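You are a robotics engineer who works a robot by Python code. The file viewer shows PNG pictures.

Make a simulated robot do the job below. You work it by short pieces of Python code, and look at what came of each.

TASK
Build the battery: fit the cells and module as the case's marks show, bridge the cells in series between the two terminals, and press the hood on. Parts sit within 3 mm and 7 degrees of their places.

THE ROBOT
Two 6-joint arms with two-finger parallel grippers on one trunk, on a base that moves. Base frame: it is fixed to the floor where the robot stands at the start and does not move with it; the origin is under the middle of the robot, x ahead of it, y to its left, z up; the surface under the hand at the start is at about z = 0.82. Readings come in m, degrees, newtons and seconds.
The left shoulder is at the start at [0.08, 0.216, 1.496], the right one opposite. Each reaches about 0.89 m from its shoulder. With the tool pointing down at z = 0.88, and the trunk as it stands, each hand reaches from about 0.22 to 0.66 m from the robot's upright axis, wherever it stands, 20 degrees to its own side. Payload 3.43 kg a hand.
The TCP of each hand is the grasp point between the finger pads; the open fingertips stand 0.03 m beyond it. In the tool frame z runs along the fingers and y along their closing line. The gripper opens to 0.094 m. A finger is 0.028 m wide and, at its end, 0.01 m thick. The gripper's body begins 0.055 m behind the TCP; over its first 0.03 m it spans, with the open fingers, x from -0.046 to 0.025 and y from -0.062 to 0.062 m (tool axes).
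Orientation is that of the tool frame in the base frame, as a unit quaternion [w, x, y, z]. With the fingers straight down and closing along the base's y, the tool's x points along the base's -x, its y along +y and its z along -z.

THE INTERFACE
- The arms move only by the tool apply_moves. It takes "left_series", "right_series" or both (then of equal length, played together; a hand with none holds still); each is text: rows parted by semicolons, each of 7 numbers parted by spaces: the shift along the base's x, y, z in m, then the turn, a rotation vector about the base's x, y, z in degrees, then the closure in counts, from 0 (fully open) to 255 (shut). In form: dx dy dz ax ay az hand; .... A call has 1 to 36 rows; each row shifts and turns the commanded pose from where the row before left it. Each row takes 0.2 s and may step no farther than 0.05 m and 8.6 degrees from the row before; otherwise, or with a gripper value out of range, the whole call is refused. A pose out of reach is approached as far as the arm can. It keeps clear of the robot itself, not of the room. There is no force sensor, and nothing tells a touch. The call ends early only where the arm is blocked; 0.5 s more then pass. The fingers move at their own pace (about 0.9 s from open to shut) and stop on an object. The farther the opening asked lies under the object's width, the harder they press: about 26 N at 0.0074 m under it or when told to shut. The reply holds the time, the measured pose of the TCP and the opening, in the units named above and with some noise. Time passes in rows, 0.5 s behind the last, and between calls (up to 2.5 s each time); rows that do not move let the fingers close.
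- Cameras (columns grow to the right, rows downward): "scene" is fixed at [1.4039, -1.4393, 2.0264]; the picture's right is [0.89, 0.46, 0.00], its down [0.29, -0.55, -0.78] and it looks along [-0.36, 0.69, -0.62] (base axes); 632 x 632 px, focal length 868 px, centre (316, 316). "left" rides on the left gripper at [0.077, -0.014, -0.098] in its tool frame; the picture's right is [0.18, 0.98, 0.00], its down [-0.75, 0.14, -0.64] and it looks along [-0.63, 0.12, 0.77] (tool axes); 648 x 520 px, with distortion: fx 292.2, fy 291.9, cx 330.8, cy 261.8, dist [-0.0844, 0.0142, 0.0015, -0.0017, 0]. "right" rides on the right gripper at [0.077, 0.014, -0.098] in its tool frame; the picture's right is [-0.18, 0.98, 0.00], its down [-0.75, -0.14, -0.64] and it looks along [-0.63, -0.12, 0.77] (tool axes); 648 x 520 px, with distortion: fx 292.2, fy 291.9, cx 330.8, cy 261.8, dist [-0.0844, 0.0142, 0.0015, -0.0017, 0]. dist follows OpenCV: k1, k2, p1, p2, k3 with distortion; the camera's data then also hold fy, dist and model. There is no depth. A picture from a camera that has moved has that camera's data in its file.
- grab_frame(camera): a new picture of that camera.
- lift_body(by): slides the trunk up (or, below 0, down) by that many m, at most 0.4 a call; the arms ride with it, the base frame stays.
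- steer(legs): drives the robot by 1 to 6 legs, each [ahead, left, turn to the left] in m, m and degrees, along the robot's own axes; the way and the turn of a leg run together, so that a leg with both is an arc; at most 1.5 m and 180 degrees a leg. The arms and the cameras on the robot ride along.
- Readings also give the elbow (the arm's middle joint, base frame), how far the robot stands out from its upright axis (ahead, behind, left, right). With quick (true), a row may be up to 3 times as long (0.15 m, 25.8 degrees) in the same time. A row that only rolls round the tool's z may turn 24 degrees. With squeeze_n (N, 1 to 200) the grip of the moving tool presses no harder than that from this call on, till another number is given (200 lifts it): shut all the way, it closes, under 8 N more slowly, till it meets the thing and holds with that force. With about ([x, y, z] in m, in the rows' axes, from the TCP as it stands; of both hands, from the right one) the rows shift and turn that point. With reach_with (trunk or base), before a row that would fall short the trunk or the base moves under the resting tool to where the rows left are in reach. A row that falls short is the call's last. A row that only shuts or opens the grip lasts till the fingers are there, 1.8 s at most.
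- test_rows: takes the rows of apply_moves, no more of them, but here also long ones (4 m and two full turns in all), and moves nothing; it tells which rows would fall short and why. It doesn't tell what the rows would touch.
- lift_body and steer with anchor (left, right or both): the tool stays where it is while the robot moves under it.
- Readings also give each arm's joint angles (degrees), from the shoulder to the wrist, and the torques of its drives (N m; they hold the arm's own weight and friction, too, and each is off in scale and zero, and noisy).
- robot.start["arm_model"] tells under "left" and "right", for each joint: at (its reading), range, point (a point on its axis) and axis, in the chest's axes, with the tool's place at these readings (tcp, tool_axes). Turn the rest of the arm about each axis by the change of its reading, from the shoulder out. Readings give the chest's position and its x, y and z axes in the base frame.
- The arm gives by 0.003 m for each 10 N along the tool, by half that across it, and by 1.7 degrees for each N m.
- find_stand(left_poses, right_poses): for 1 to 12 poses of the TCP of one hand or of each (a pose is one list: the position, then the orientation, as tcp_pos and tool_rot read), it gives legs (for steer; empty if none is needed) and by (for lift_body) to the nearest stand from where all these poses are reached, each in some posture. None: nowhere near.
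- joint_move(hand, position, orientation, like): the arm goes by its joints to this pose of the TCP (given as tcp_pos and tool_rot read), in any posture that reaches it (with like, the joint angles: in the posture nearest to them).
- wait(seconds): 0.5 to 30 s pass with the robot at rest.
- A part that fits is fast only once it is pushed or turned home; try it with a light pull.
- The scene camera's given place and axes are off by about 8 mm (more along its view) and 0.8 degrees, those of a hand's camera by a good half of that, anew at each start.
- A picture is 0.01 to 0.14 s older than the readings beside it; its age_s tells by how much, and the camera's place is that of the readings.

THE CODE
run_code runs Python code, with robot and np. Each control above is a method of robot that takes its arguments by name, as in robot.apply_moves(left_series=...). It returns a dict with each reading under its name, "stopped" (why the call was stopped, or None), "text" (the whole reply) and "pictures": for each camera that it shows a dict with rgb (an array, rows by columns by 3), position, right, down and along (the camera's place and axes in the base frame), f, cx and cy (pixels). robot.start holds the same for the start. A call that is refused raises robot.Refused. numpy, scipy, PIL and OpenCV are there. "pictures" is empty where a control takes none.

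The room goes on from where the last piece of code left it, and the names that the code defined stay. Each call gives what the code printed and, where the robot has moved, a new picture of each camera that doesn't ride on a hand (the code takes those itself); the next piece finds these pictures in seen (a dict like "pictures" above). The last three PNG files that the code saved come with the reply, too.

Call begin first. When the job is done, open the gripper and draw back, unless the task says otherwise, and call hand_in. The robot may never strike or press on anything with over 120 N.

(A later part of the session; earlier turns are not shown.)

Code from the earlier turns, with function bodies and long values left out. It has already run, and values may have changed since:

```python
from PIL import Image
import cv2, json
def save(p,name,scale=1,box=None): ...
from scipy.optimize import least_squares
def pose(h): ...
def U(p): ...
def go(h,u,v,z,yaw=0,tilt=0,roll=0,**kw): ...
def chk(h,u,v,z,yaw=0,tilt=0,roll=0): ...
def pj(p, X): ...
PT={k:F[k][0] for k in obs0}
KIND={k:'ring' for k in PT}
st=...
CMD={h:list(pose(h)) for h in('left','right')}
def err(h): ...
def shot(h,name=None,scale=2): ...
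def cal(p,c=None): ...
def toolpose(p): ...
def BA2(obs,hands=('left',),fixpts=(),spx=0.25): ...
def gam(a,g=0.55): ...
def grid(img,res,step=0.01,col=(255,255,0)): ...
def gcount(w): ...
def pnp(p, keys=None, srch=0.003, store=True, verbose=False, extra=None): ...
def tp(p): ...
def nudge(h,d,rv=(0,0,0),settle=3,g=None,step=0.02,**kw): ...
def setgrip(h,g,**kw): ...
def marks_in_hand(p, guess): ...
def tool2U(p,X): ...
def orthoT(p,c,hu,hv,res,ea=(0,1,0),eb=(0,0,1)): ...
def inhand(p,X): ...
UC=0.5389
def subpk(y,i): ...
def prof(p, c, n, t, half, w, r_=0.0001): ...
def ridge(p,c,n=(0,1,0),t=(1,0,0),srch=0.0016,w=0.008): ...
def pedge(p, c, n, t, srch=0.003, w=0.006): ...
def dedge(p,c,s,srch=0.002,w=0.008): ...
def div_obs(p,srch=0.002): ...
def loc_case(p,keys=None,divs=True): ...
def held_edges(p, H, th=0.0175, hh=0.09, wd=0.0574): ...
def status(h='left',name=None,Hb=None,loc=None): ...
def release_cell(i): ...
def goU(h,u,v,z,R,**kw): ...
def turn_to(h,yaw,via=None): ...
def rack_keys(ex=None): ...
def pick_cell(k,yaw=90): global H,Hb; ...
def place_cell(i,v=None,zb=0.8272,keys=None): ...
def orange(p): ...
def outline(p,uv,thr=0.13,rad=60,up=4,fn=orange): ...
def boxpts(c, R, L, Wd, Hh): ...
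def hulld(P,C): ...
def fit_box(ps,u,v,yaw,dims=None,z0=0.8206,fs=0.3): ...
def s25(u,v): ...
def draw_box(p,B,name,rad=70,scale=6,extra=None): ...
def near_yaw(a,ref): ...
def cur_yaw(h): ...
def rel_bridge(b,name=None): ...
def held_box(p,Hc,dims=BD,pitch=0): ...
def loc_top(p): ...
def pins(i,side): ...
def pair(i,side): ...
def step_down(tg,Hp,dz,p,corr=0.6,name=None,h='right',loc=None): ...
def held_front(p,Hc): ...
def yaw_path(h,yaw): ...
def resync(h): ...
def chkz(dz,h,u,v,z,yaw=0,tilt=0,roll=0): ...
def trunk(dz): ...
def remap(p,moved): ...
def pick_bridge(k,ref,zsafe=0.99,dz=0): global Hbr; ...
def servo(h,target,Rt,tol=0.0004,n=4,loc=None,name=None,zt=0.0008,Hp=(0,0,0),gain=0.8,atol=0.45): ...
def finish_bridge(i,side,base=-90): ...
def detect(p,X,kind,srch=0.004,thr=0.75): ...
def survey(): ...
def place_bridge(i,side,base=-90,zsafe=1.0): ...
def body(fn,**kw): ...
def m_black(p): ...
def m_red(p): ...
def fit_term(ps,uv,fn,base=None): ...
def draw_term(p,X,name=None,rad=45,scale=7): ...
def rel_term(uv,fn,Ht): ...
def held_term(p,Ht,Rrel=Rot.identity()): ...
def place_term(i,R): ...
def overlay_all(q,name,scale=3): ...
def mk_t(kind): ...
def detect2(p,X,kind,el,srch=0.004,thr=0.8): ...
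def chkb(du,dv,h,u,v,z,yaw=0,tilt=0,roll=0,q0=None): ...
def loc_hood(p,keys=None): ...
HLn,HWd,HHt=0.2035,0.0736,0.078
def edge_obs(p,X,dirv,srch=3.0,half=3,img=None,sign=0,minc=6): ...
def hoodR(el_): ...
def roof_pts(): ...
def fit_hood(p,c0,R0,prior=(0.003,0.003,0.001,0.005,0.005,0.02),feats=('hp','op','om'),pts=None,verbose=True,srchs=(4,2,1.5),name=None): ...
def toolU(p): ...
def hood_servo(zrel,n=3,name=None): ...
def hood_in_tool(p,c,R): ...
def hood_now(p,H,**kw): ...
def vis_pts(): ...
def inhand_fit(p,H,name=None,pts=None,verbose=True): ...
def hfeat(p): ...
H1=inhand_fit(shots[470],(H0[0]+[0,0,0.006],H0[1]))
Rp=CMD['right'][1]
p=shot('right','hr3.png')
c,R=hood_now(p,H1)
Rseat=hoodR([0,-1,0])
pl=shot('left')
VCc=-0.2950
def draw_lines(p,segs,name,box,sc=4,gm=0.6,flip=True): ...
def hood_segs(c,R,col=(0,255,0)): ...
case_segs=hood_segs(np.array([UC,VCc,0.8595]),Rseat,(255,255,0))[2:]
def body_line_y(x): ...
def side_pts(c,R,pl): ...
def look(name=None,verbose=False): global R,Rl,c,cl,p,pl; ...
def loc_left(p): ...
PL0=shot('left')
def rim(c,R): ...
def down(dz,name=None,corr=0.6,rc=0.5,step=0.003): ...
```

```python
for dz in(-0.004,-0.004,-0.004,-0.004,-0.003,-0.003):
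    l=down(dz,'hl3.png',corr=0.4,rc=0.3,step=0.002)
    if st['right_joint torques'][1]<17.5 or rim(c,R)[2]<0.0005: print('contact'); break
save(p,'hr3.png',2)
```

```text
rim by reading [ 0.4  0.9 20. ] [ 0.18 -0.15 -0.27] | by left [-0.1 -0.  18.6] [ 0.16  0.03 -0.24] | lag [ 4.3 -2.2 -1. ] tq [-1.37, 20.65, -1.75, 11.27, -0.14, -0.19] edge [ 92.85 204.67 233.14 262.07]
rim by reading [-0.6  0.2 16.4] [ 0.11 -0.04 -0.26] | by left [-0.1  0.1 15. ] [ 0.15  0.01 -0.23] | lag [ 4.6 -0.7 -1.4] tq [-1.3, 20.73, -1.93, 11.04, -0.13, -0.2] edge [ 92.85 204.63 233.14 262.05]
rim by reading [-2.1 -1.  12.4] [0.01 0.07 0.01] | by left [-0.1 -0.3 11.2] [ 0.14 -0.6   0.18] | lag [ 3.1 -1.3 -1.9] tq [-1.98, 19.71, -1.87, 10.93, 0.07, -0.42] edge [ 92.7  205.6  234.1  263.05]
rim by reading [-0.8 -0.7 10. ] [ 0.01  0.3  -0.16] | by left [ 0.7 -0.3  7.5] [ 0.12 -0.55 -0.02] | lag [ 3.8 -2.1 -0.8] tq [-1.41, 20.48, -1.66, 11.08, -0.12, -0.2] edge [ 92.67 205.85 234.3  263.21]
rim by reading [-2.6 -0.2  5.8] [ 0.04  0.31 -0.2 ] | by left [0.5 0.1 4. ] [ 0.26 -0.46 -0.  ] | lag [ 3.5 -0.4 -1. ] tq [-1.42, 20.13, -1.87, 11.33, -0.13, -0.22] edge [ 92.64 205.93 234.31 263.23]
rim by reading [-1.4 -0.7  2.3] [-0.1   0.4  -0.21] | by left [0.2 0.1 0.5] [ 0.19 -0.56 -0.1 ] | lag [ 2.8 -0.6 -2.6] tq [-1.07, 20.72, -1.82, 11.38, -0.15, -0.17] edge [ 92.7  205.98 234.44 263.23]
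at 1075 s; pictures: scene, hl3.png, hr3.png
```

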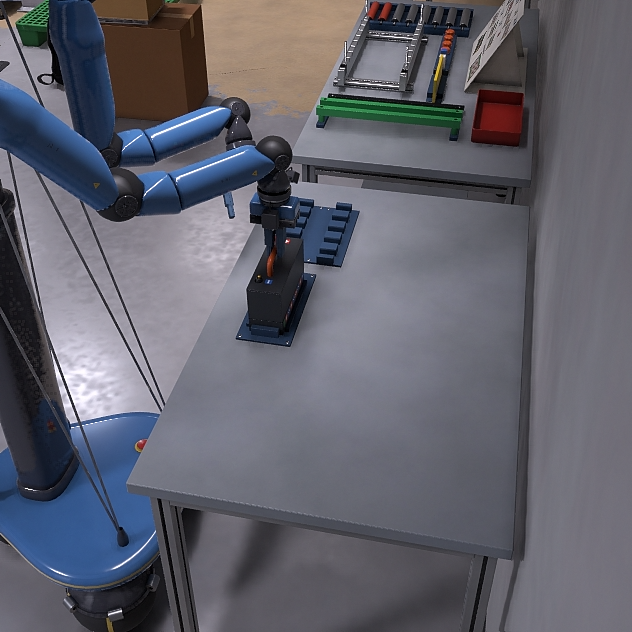

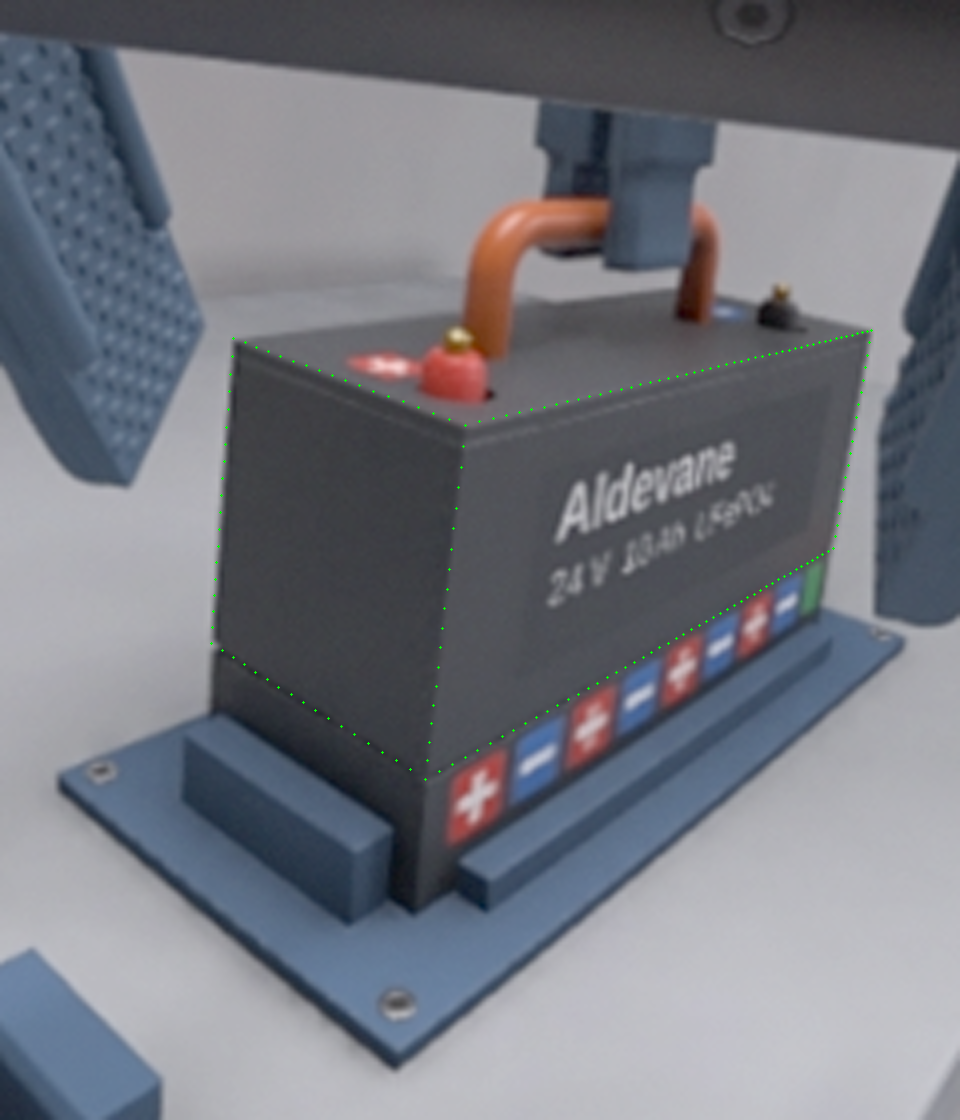

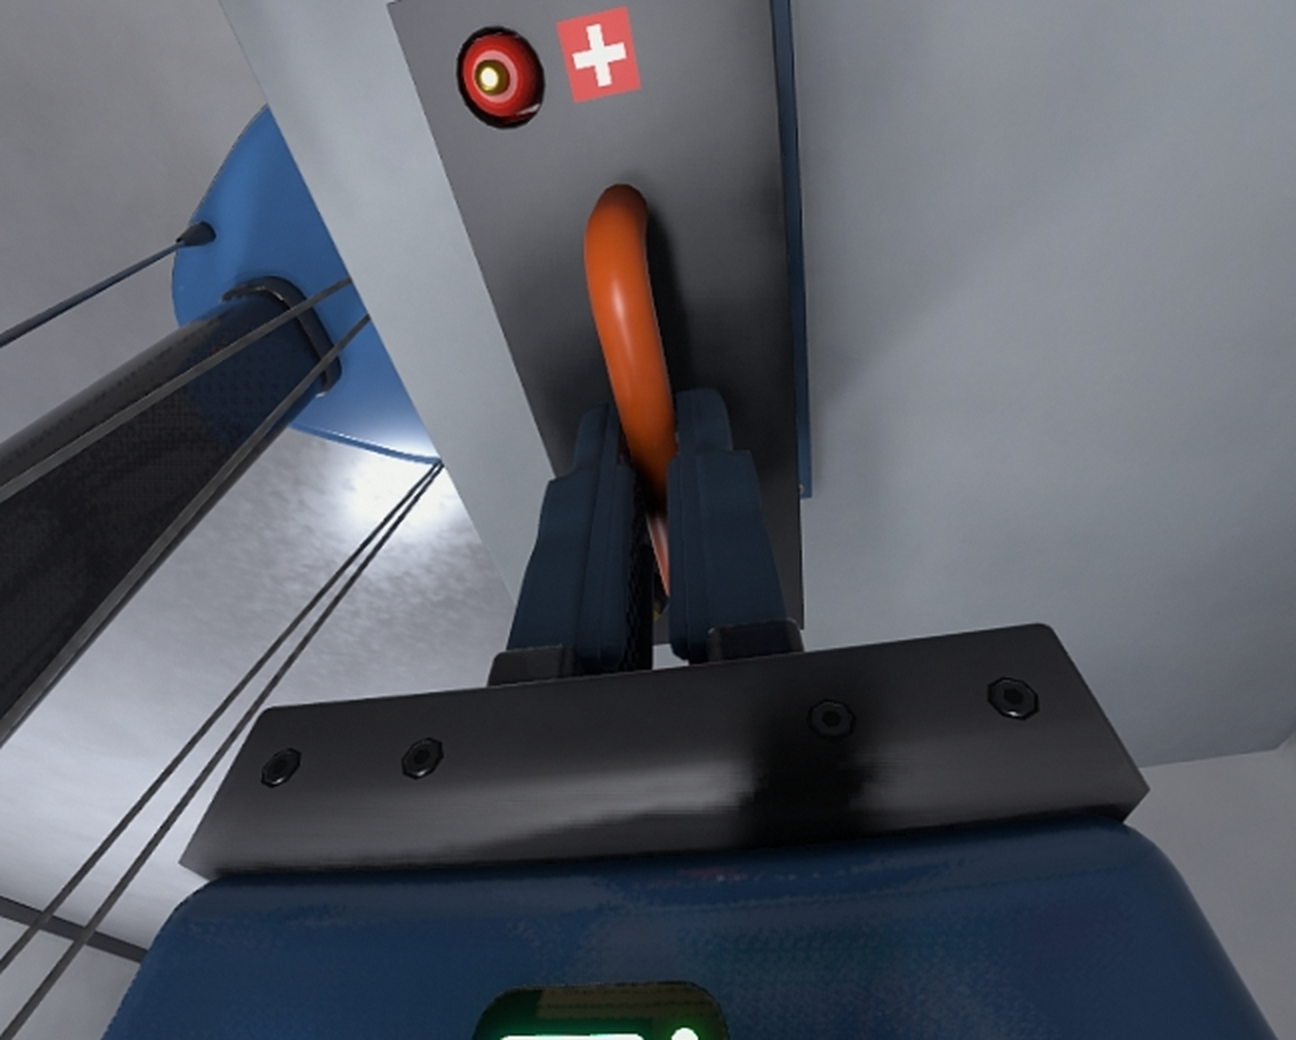

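```python
tq0=20.5; LOG=[]
def press(dz,name=None):
    nudge('right',(0,0,dz),step=0.002); look(name)
    F=(tq0-st['right_joint torques'][1])/0.535
    LOG.append((U(CMD['right'][0])[2],toolU(p)[0][2],cl[2],F)); print('    cmd z %.4f tcp z %.4f roof z %.4f  F~%.0f N  open %.4f'%(*LOG[-1],st['right_opening'])); return F
for i in range(10):
    F=press(-0.002,'hl3.png')
    if F>40: break
save(p,'hr3.png',2)
```

```text
rim by reading [-1.   0.1  0.8] [ 0.03  0.38 -0.19] | by left [-3.2  2.   0.6] [-0.13 -0.19 -0.56] | lag [ 4.2 -2.3 -1. ] tq [-2.36, 18.9, -1.87, 9.99, 0.2, -0.69] edge [ 92.79 205.11 233.66 262.57]
    cmd z 0.9890 tcp z 0.9874 roof z 0.9381  F~3 N  open 0.0114
rim by reading [-0.7  0.1  0.7] [ 0.04  0.27 -0.19] | by left [-2.7  2.3  0.5] [-0.17 -0.15 -0.53] | lag [ 4.2 -2.3  1. ] tq [-2.55, 15.76, -1.76, 7.58, 0.28, -0.56] edge [ 92.87 204.95 233.36 262.31]
    cmd z 0.9870 tcp z 0.9874 roof z 0.9380  F~9 N  open 0.0114
rim by reading [ 0.2 -0.   3.3] [-0.1   0.2  -0.14] | by left [ 0.5  0.2 -0.3] [ 0.05  0.19 -0.08] | lag [ 4.2 -2.3  3. ] tq [-2.63, 14.38, -1.69, 7.3, 0.45, -0.45] edge [ 92.9  204.79 233.21 262.22]
    cmd z 0.9850 tcp z 0.9900 roof z 0.9372  F~11 N  open 0.0114
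rim by reading [ 0.4 -0.1  3.3] [-0.11  0.16 -0.14] | by left [1.3 0.2 6.3] [-0.13  0.16 -0.09] | lag [ 4.2 -2.3  5. ] tq [-2.25, 13.55, -2.04, 5.74, 0.31, -0.06] edge [ 92.91 204.66 233.13 262.07]
    cmd z 0.9830 tcp z 0.9899 roof z 0.9438  F~13 N  open 0.0114
rim by reading [ 1.1 -0.1  0.5] [ 0.02  0.07 -0.22] | by left [ 1.4  0.8 -1. ] [ 0.03  0.26 -0.08] | lag [ 4.2 -2.3  7. ] tq [-2.54, 10.29, -1.73, 4.05, 0.37, 0.22] edge [ 92.96 204.36 232.95 262.  ]
    cmd z 0.9810 tcp z 0.9872 roof z 0.9365  F~19 N  open 0.0114
rim by reading [1.2 0.1 0.5] [ 0.04 -0.01 -0.23] | by left [ 1.8  1.1 -1.3] [ 0.01  0.19 -0.09] | lag [ 4.1 -2.3  9. ] tq [-2.63, 7.81, -1.79, 3.02, 0.42, 0.42] edge [ 93.02 204.19 232.81 261.89]
    cmd z 0.9790 tcp z 0.9872 roof z 0.9362  F~24 N  open 0.0114
rim by reading [1.3 0.1 0.4] [ 0.07 -0.06 -0.24] | by left [ 1.8  1.6 -1.4] [-0.01  0.16 -0.09] | lag [ 4.2 -2.2 10.9] tq [-3.63, 7.95, -1.72, 1.99, 0.74, 0.67] edge [ 93.21 204.11 232.76 261.76]
    cmd z 0.9770 tcp z 0.9871 roof z 0.9361  F~23 N  open 0.0114
rim by reading [1.  0.2 0. ] [ 0.03 -0.07 -0.19] | by left [ 1.9  1.5 -1.6] [ 0.    0.07 -0.09] | lag [ 3.3 -1.5 12.4] tq [-2.59, 6.68, -1.79, 1.43, 0.42, 0.54] edge [ 94.35 202.95 231.6  260.84]
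    cmd z 0.9750 tcp z 0.9867 roof z 0.9359  F~26 N  open 0.0114
rim by reading [ 1.2  1.3 -1.5] [ 0.18 -0.16 -0.25] | by left [ 0.5  4.7 -1.5] [ 0.04 -1.66  0.41] | lag [ 3.8 -1.9 11.4] tq [-3.34, 7.19, -1.88, 1.73, 0.62, 0.64] edge [ 96.04 201.58 230.25 259.79]
    cmd z 0.9730 tcp z 0.9852 roof z 0.9360  F~25 N  open 0.0114
rim by reading [ 1.7  1.4 -3.4] [ 0.26 -0.18 -0.2 ] | by left [-2.2  8.5 -0.1] [0.16 0.38 0.8 ] | lag [ 3.2 -1.6 11.7] tq [-2.75, 7.08, -1.75, 1.46, 0.41, 0.56] edge [ 97.88 199.81 228.77 258.37]
    cmd z 0.9710 tcp z 0.9833 roof z 0.9374  F~25 N  open 0.0114
at 1084 s; pictures: scene, hl3.png, hr3.png
```

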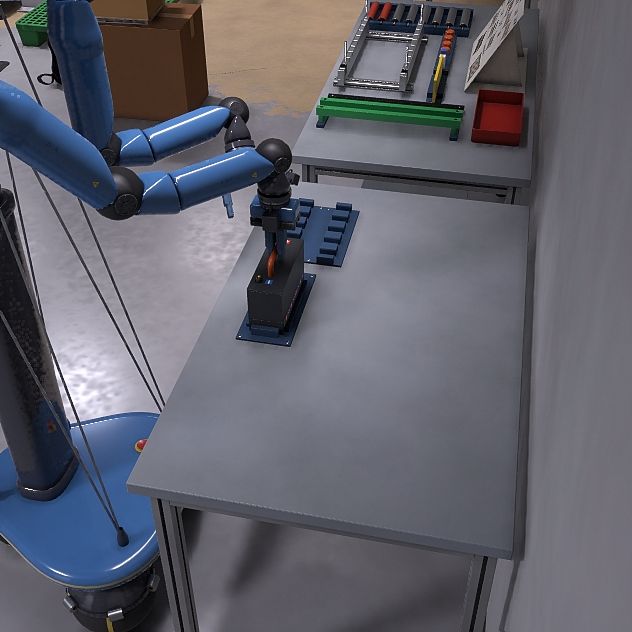

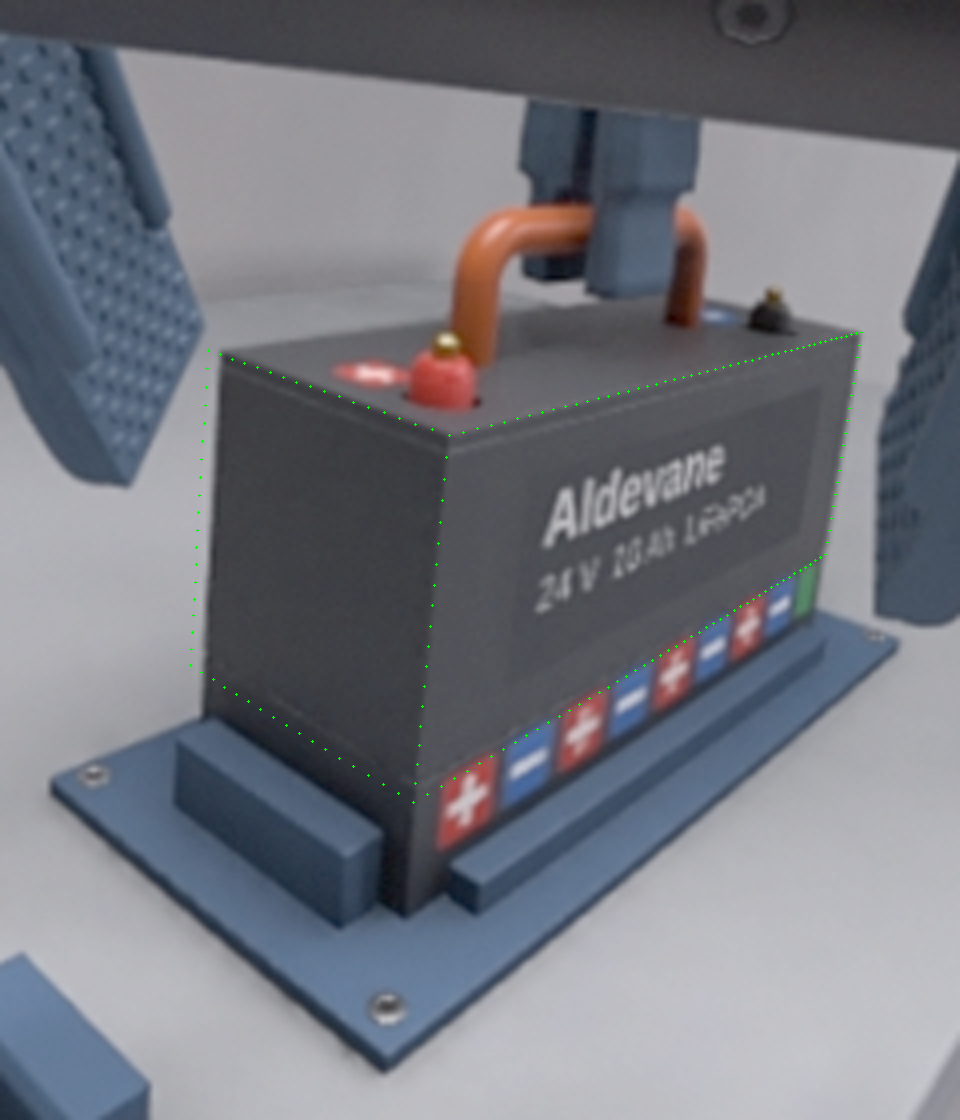

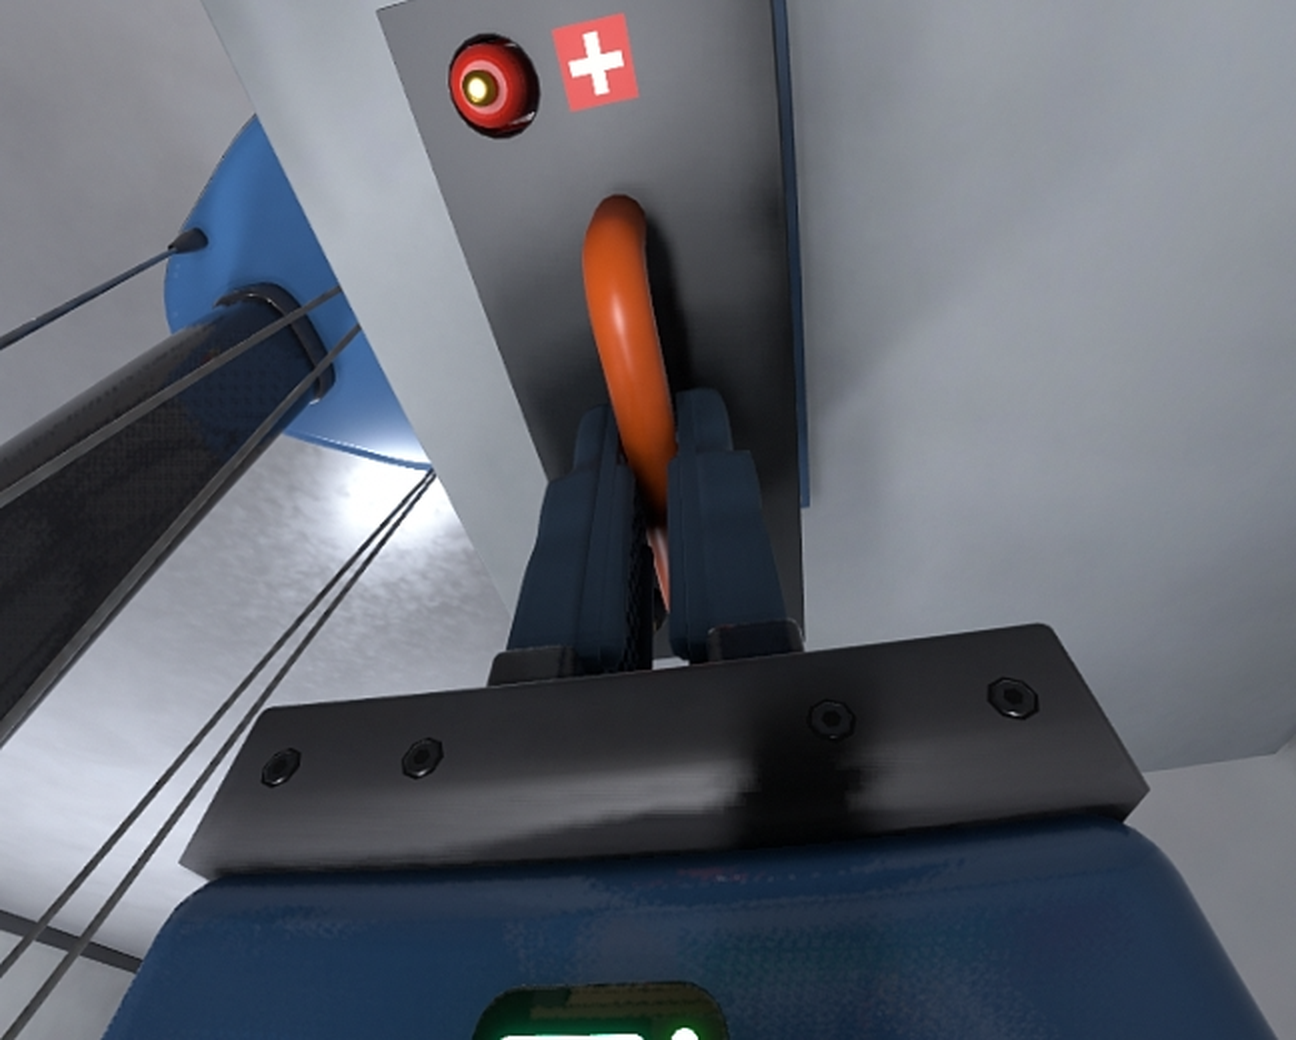

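```python
import io,contextlib
def look2(name=None):
    global p,pl,cl,Rl
    p=shot('right'); pl=shot('left')
    with contextlib.redirect_stdout(io.StringIO()) as b: loc_left(pl)
    c0=np.array([UC,VCc,0.9375+ZH[0]])
    cl,Rl=fit_hood(pl,c0,Rseat,prior=(0.0007,0.0007,0.002,0.006,0.006,0.004),feats=(),pts=[a for a in side_pts(c0,Rseat,pl) if a[2] not in('Bn','Be','Vc')],verbose=False,srchs=(3,1.5))
    ZH[0]=cl[2]-0.9375
    F=(tq0-st['right_joint torques'][1])/0.535
    print('cmd %.4f tcp %.4f'%(U(CMD['right'][0])[2],toolU(p)[0][2]),'lag',np.round(err('right')[2],1),'F %.0f'%F,'roof',np.round((cl-[UC,VCc,0.9375])*1000,2),np.round((Rl*Rseat.inv()).as_rotvec(degrees=True),2),'edge',hfeat(p)[5:7],b.getvalue().split('}')[1][:32])
    if name: draw_lines(pl,hood_segs(cl,Rl),name,(230,50,470,330))
ZH=[0.0]
look2()
nudge('right',(0,0,0.0125),step=0.003); look2('hp0.png')
for i in range(3):
    nudge('right',(0,0,0.002),step=0.002); look2('hp1.png')
```

```text
cmd 0.9710 tcp 0.9833 lag 11.7 F 25 roof [0.24 0.44 0.08] [-0.05 -0.01 -0.03] edge [ 97.87 199.8 ]  ['s2', 's4', 'r1', 'r2'] [ 0.38
cmd 0.9835 tcp 0.9823 lag -0.8 F 2 roof [0.36 0.39 0.13] [-0.08  0.02  0.  ] edge [ 97.82 200.15]  ['s2', 's4', 'r1', 'r2'] [ 0.42
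cmd 0.9855 tcp 0.9823 lag -2.8 F 2 roof [0.35 0.31 0.19] [-0.01  0.09 -0.01] edge [ 97.83 200.26]  ['s2', 's4', 'r1', 'r2'] [ 0.39
cmd 0.9875 tcp 0.9828 lag -4.7 F -2 roof [ 0.25  0.02 -0.13] [-0.04  0.04  0.06] edge [ 97.78 200.67]  ['s2', 's4', 'r1', 'r2'] [ 0.18
cmd 0.9895 tcp 0.9825 lag -5.2 F -7 roof [-0.12 -0.3  -0.46] [0.02 0.02 0.05] edge [ 97.64 201.12]  ['s2', 's4', 'r1', 'r2'] [-0.15
at 1088 s; pictures: scene, hp0.png, hp1.png
```

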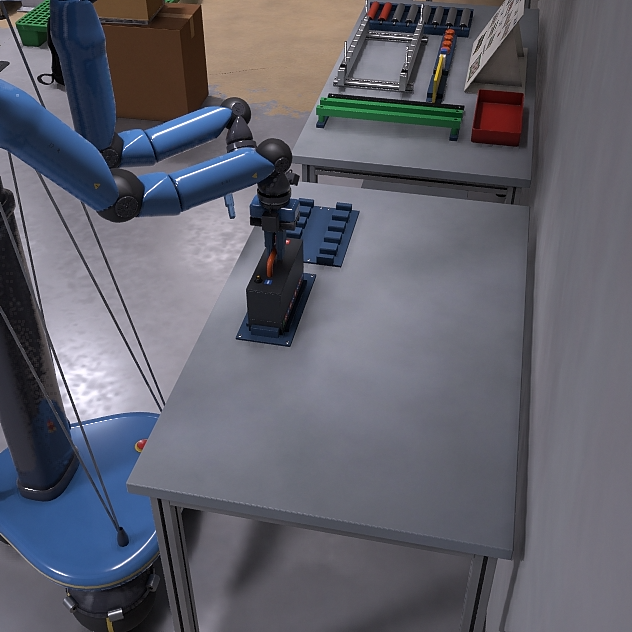

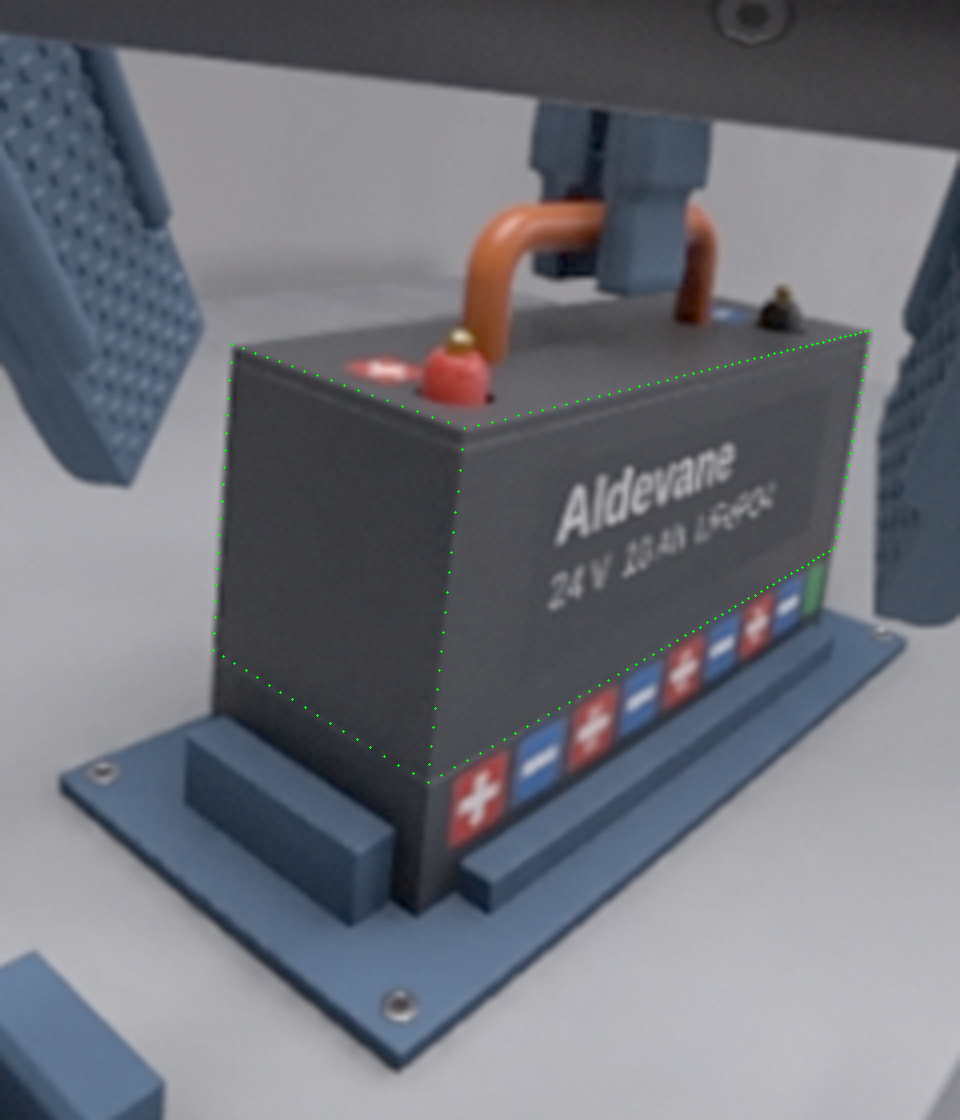

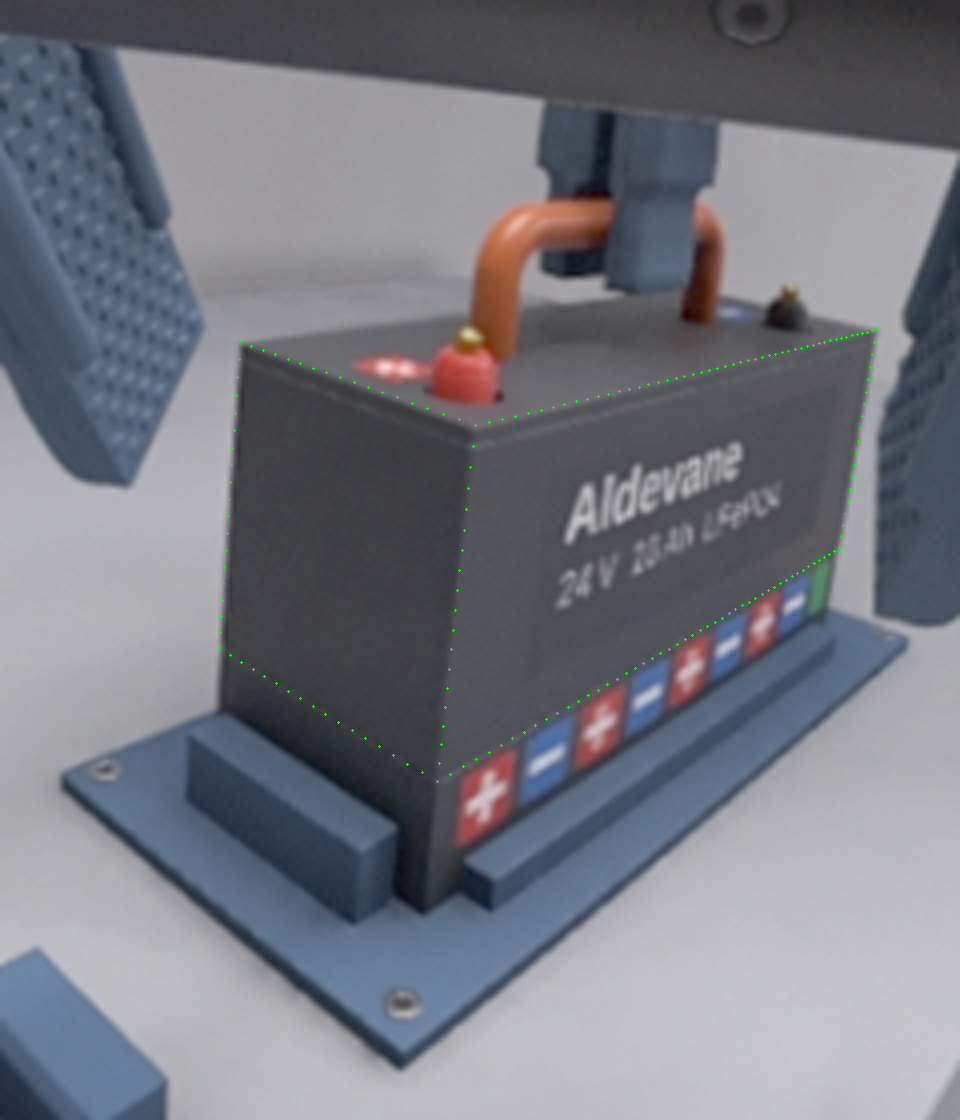

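```python
nudge('right',(0,0,-0.006),step=0.002); look2()
nudge('right',(0,0,-0.005),step=0.002); look2()
nudge('right',(0,0,0.004),step=0.002); look2()
setgrip('right',gcount(0.03)); look2()
print(st['right_opening'])
nudge('right',(0,0,0.06),step=0.015)
setgrip('right',0)
look2('hp1.png'); save(p,'hr3.png',2)
```

```text
cmd 0.9835 tcp 0.9824 lag 0.7 F 5 roof [-0.06 -0.16 -0.36] [-0.02  0.17  0.01] edge [ 97.67 201.02]  ['s2', 's4', 'r1', 'r2'] [-0.17
cmd 0.9785 tcp 0.9824 lag 5.7 F 12 roof [ 0.01 -0.34 -0.69] [0.   0.05 0.1 ] edge [ 97.7  200.83]  ['s2', 's4', 'r1', 'r2'] [-0.08
cmd 0.9825 tcp 0.9824 lag 1.7 F 8 roof [-0.05 -0.47 -0.91] [0.1  0.08 0.07] edge [ 97.7  200.87]  ['s2', 's4', 'r1', 'r2'] [-0.11
cmd 0.9825 tcp 0.9821 lag -0.2 F 2 roof [-0.03 -0.43 -0.77] [0.06 0.07 0.08] edge [ 98.65 197.99]  ['s2', 's4', 'r1', 'r2'] [-0.11
0.0304
cmd 1.0425 tcp 1.0398 lag -2.6 F 2 roof [-0.08 -0.48 -1.  ] [0.09 0.12 0.05] edge [ 86.8  202.84]  ['s2', 's4', 'r1', 'r2'] [-0.14
at 1097 s; pictures: scene, hp1.png, hr3.png
```

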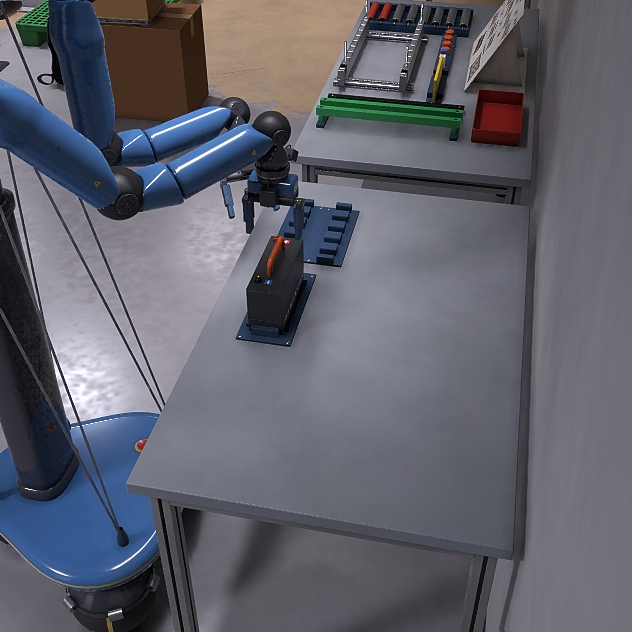

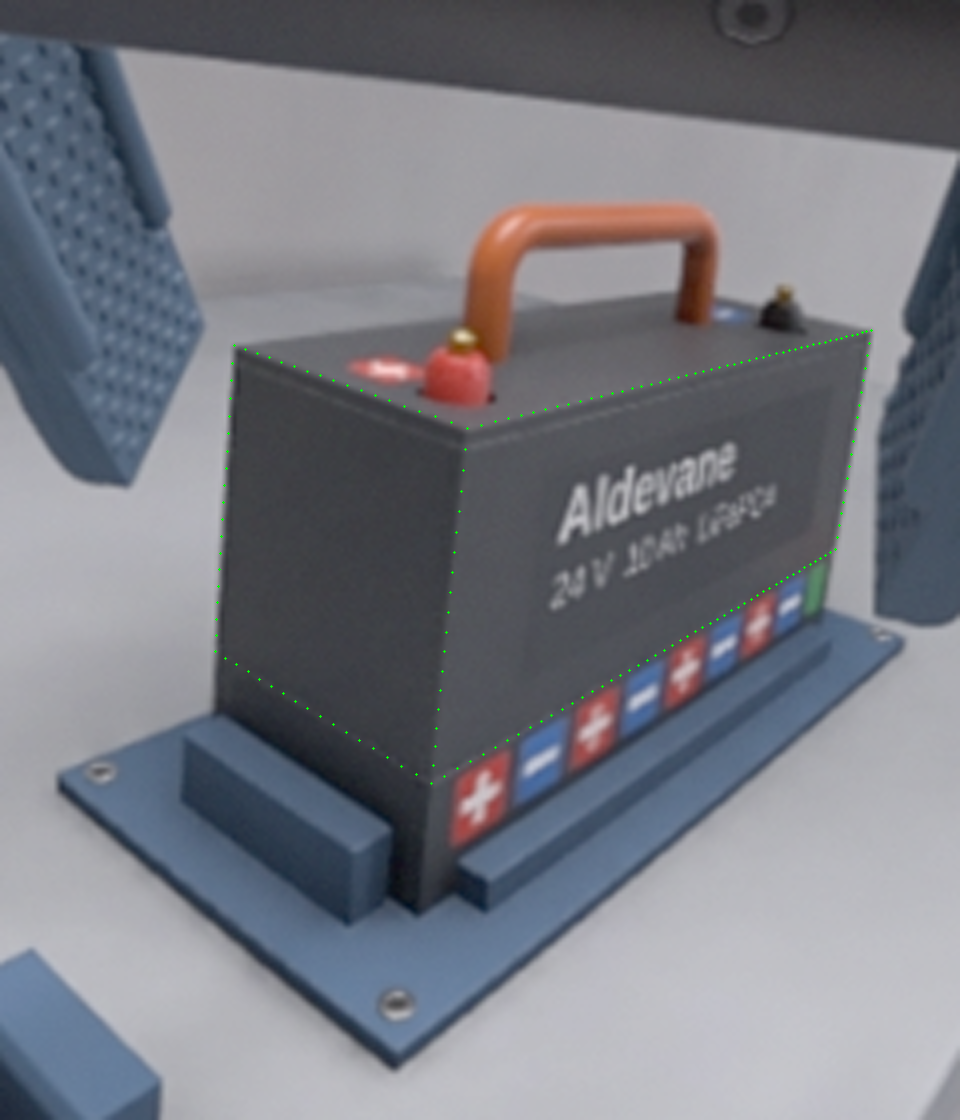

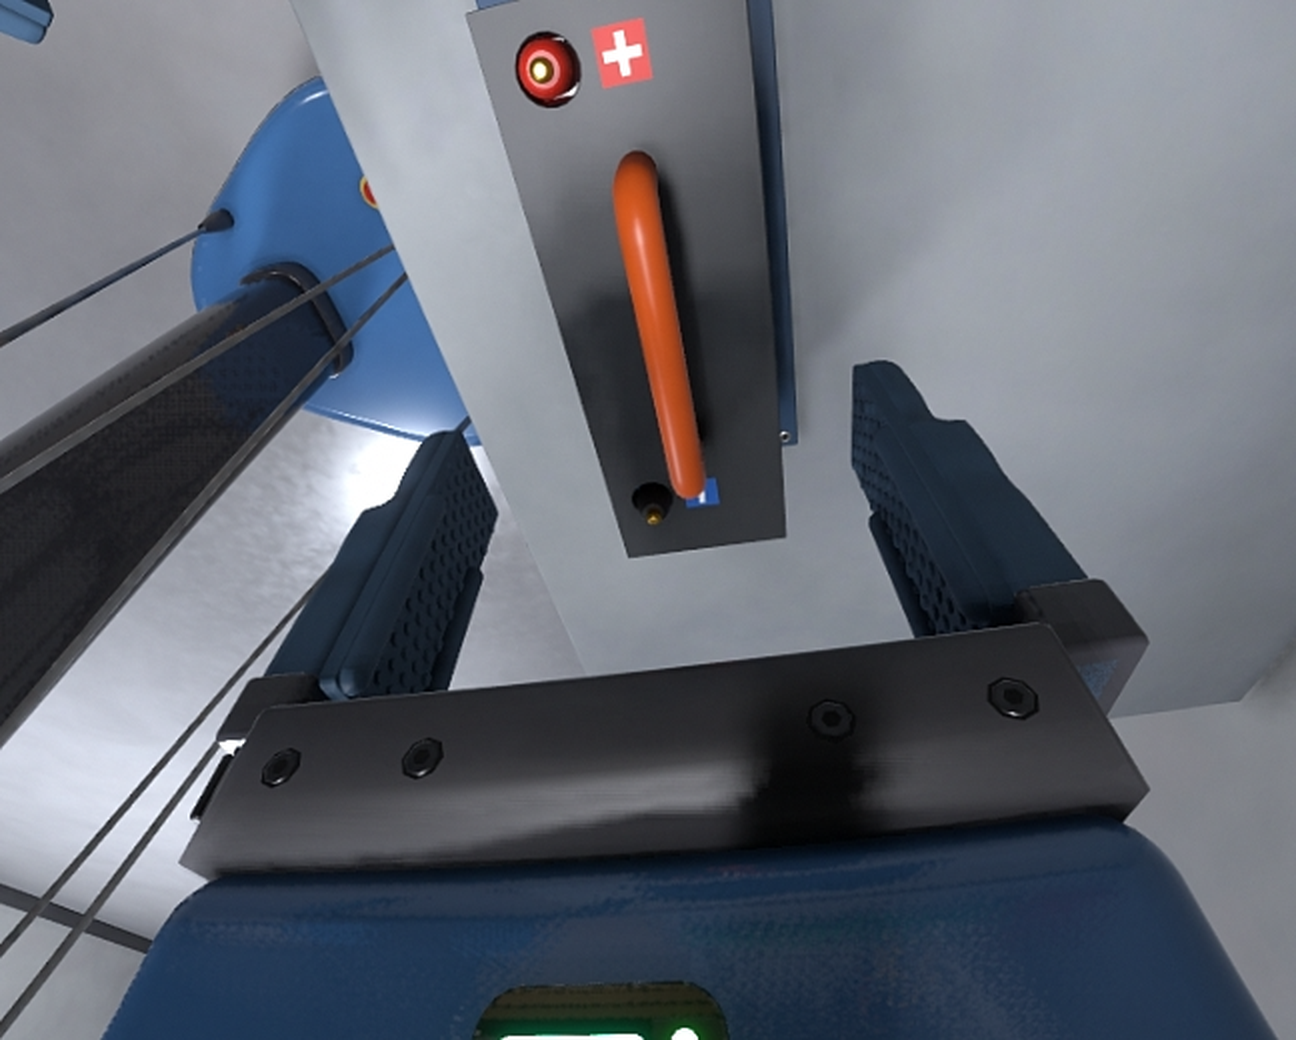

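```python
go('left',0.44,-0.06,1.04,-35,-42,0,settle=0)
go('left',0.46,-0.03,1.16,0,-48,0)
go('right',0.56,-0.31,1.07,-90,settle=0)
go('right',0.63,-0.42,1.07,-60,settle=0)
go('right',0.68,-0.56,1.06,20,settle=0)
go('right',0.68,-0.56,1.04,110,settle=0)
print(chk('right',0.63,-0.50,0.97,115,-25))
go('right',0.63,-0.50,0.97,115,-25)
p=shot('right','fin1.png'); print(pnp(p,keys=['s1','s3','s4'],verbose=True))
im=(255*(p['rgb']/255.)**0.6).astype(np.uint8); save(im,'fin2.png',4,(220,60,460,340))
```

```text
goto err [ 4.4248 -0.5638 -1.6     0.3712  0.4068  0.0414]
goto err [ 5.9325  0.1297 -2.6     0.2056  0.1168 -0.2219]
goto err [ 2.0994 -2.4488 -0.9     0.5263  0.2538 -0.2127]
goto err [ 3.1903 -0.992  -0.1     0.7953  0.8334 -0.4607]
goto err [ 4.0438  0.179   0.66   -0.2537  0.6792 -0.0089]
goto err [ 4.1691 -1.9362  0.28   -0.7146 -0.4312 -0.0555]
(array([  -7.8,   29.5,    0. ,   59.9,   24. ,  -96.7, -106. ]), 0.0, 18.3)
goto err [ 4.0536 -1.9034  1.48   -0.7074 -0.4068 -0.2696]
(0, None)
at 1109 s; pictures: scene, fin1.png, fin2.png
```

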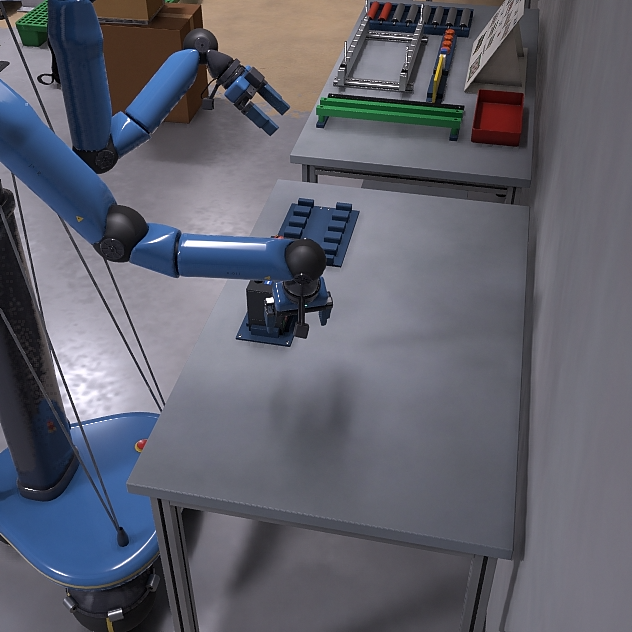

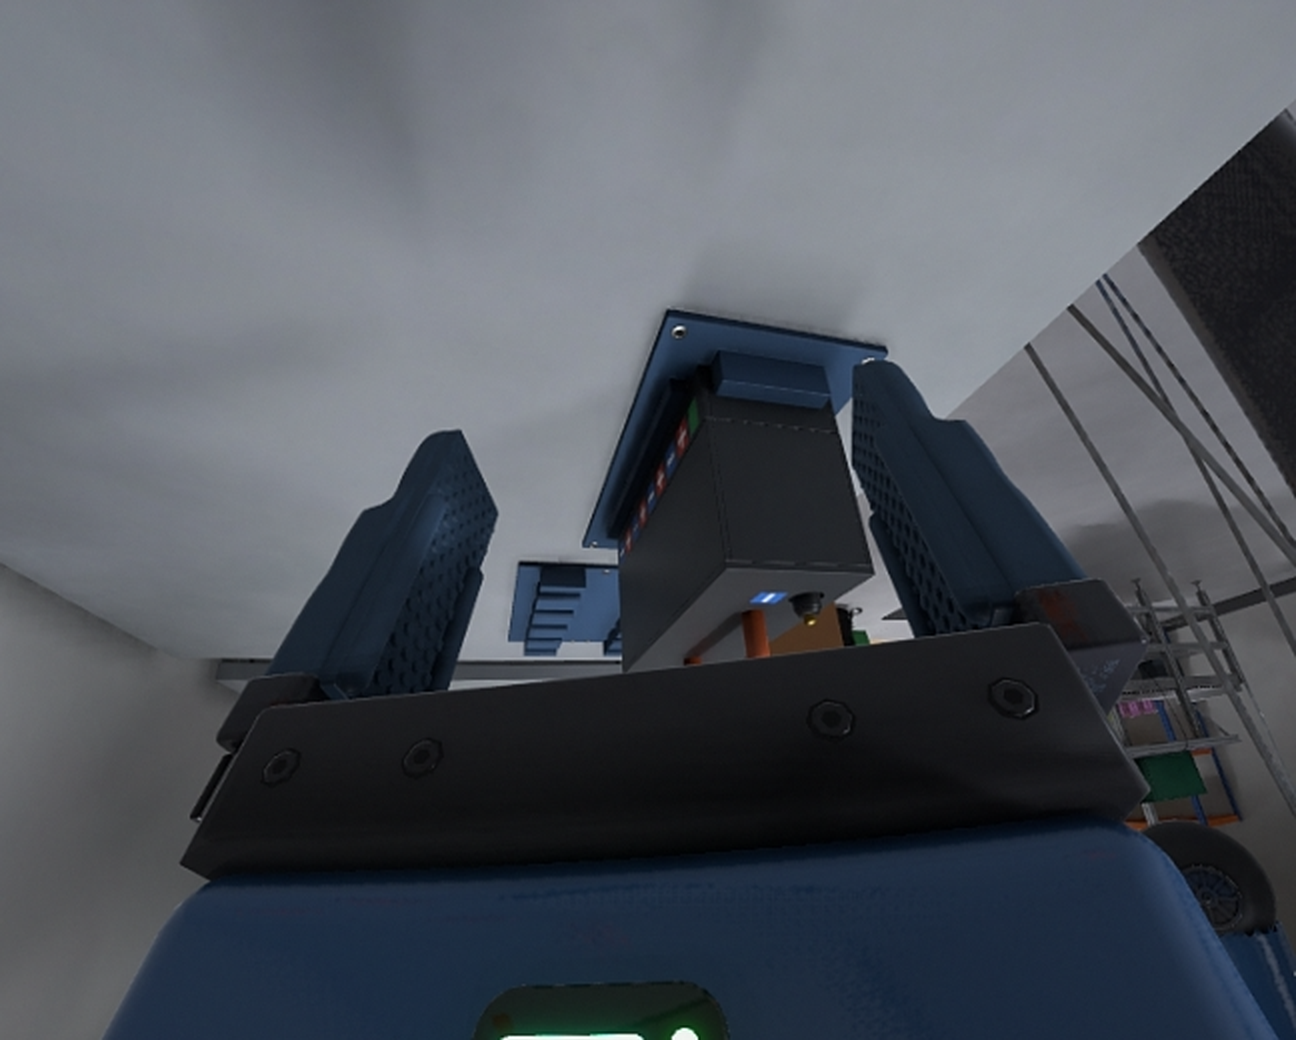

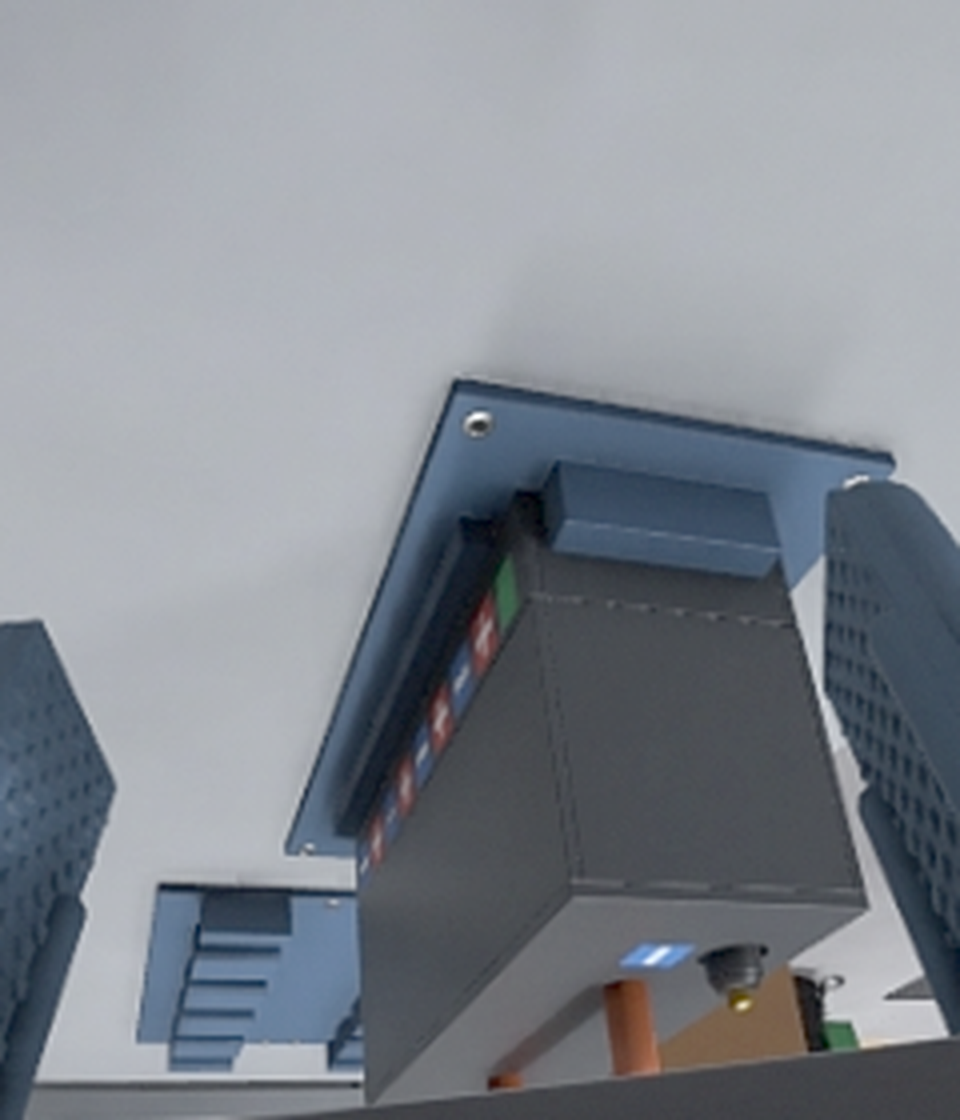

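```python
go('right',0.67,-0.60,1.06,100,-10,settle=0)
go('right',0.68,-0.66,1.09,20,0)
robot.wait(seconds=2)
s=robot.grab_frame(camera='scene')['pictures']['scene']; save(s,'fin3.png',4,(190,160,430,400))
print(st['left_opening'],st['right_opening'],U(pose('left')[0]),U(pose('right')[0]))
```

```text
goto err [ 4.8152 -0.8725  1.48   -0.5322 -0.5904 -0.0388]
goto err [ 4.6008 -0.7491 -1.92   -0.5972  0.6666 -0.2623]
0.0938 0.0938 [ 0.4674 -0.0313  1.1568] [ 0.6846 -0.6607  1.0881]
at 1116 s; pictures: scene, fin3.png
```

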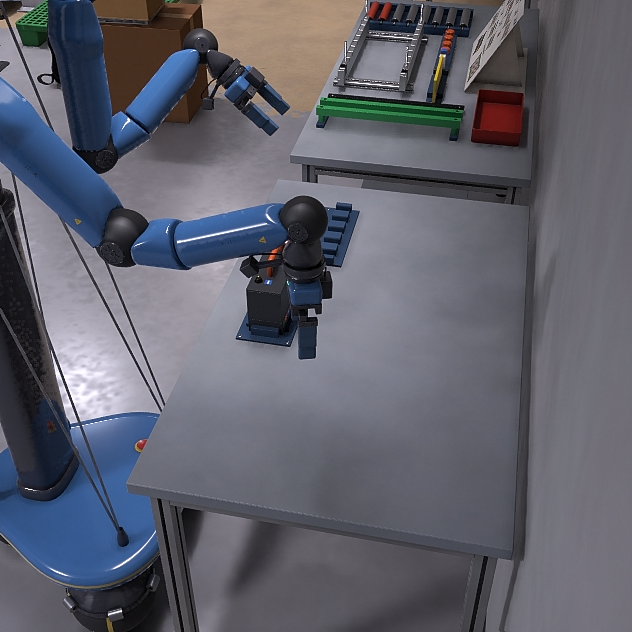

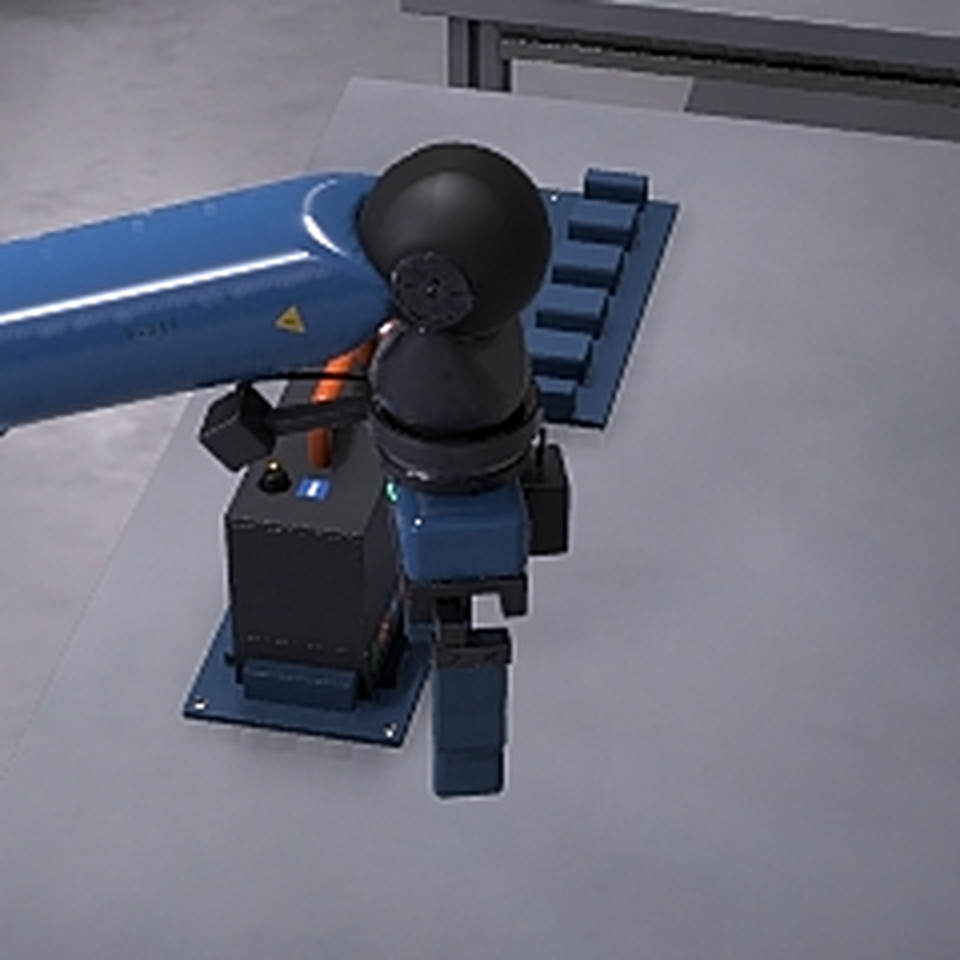

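Request:
hand_in()

```text
Handed in.
```

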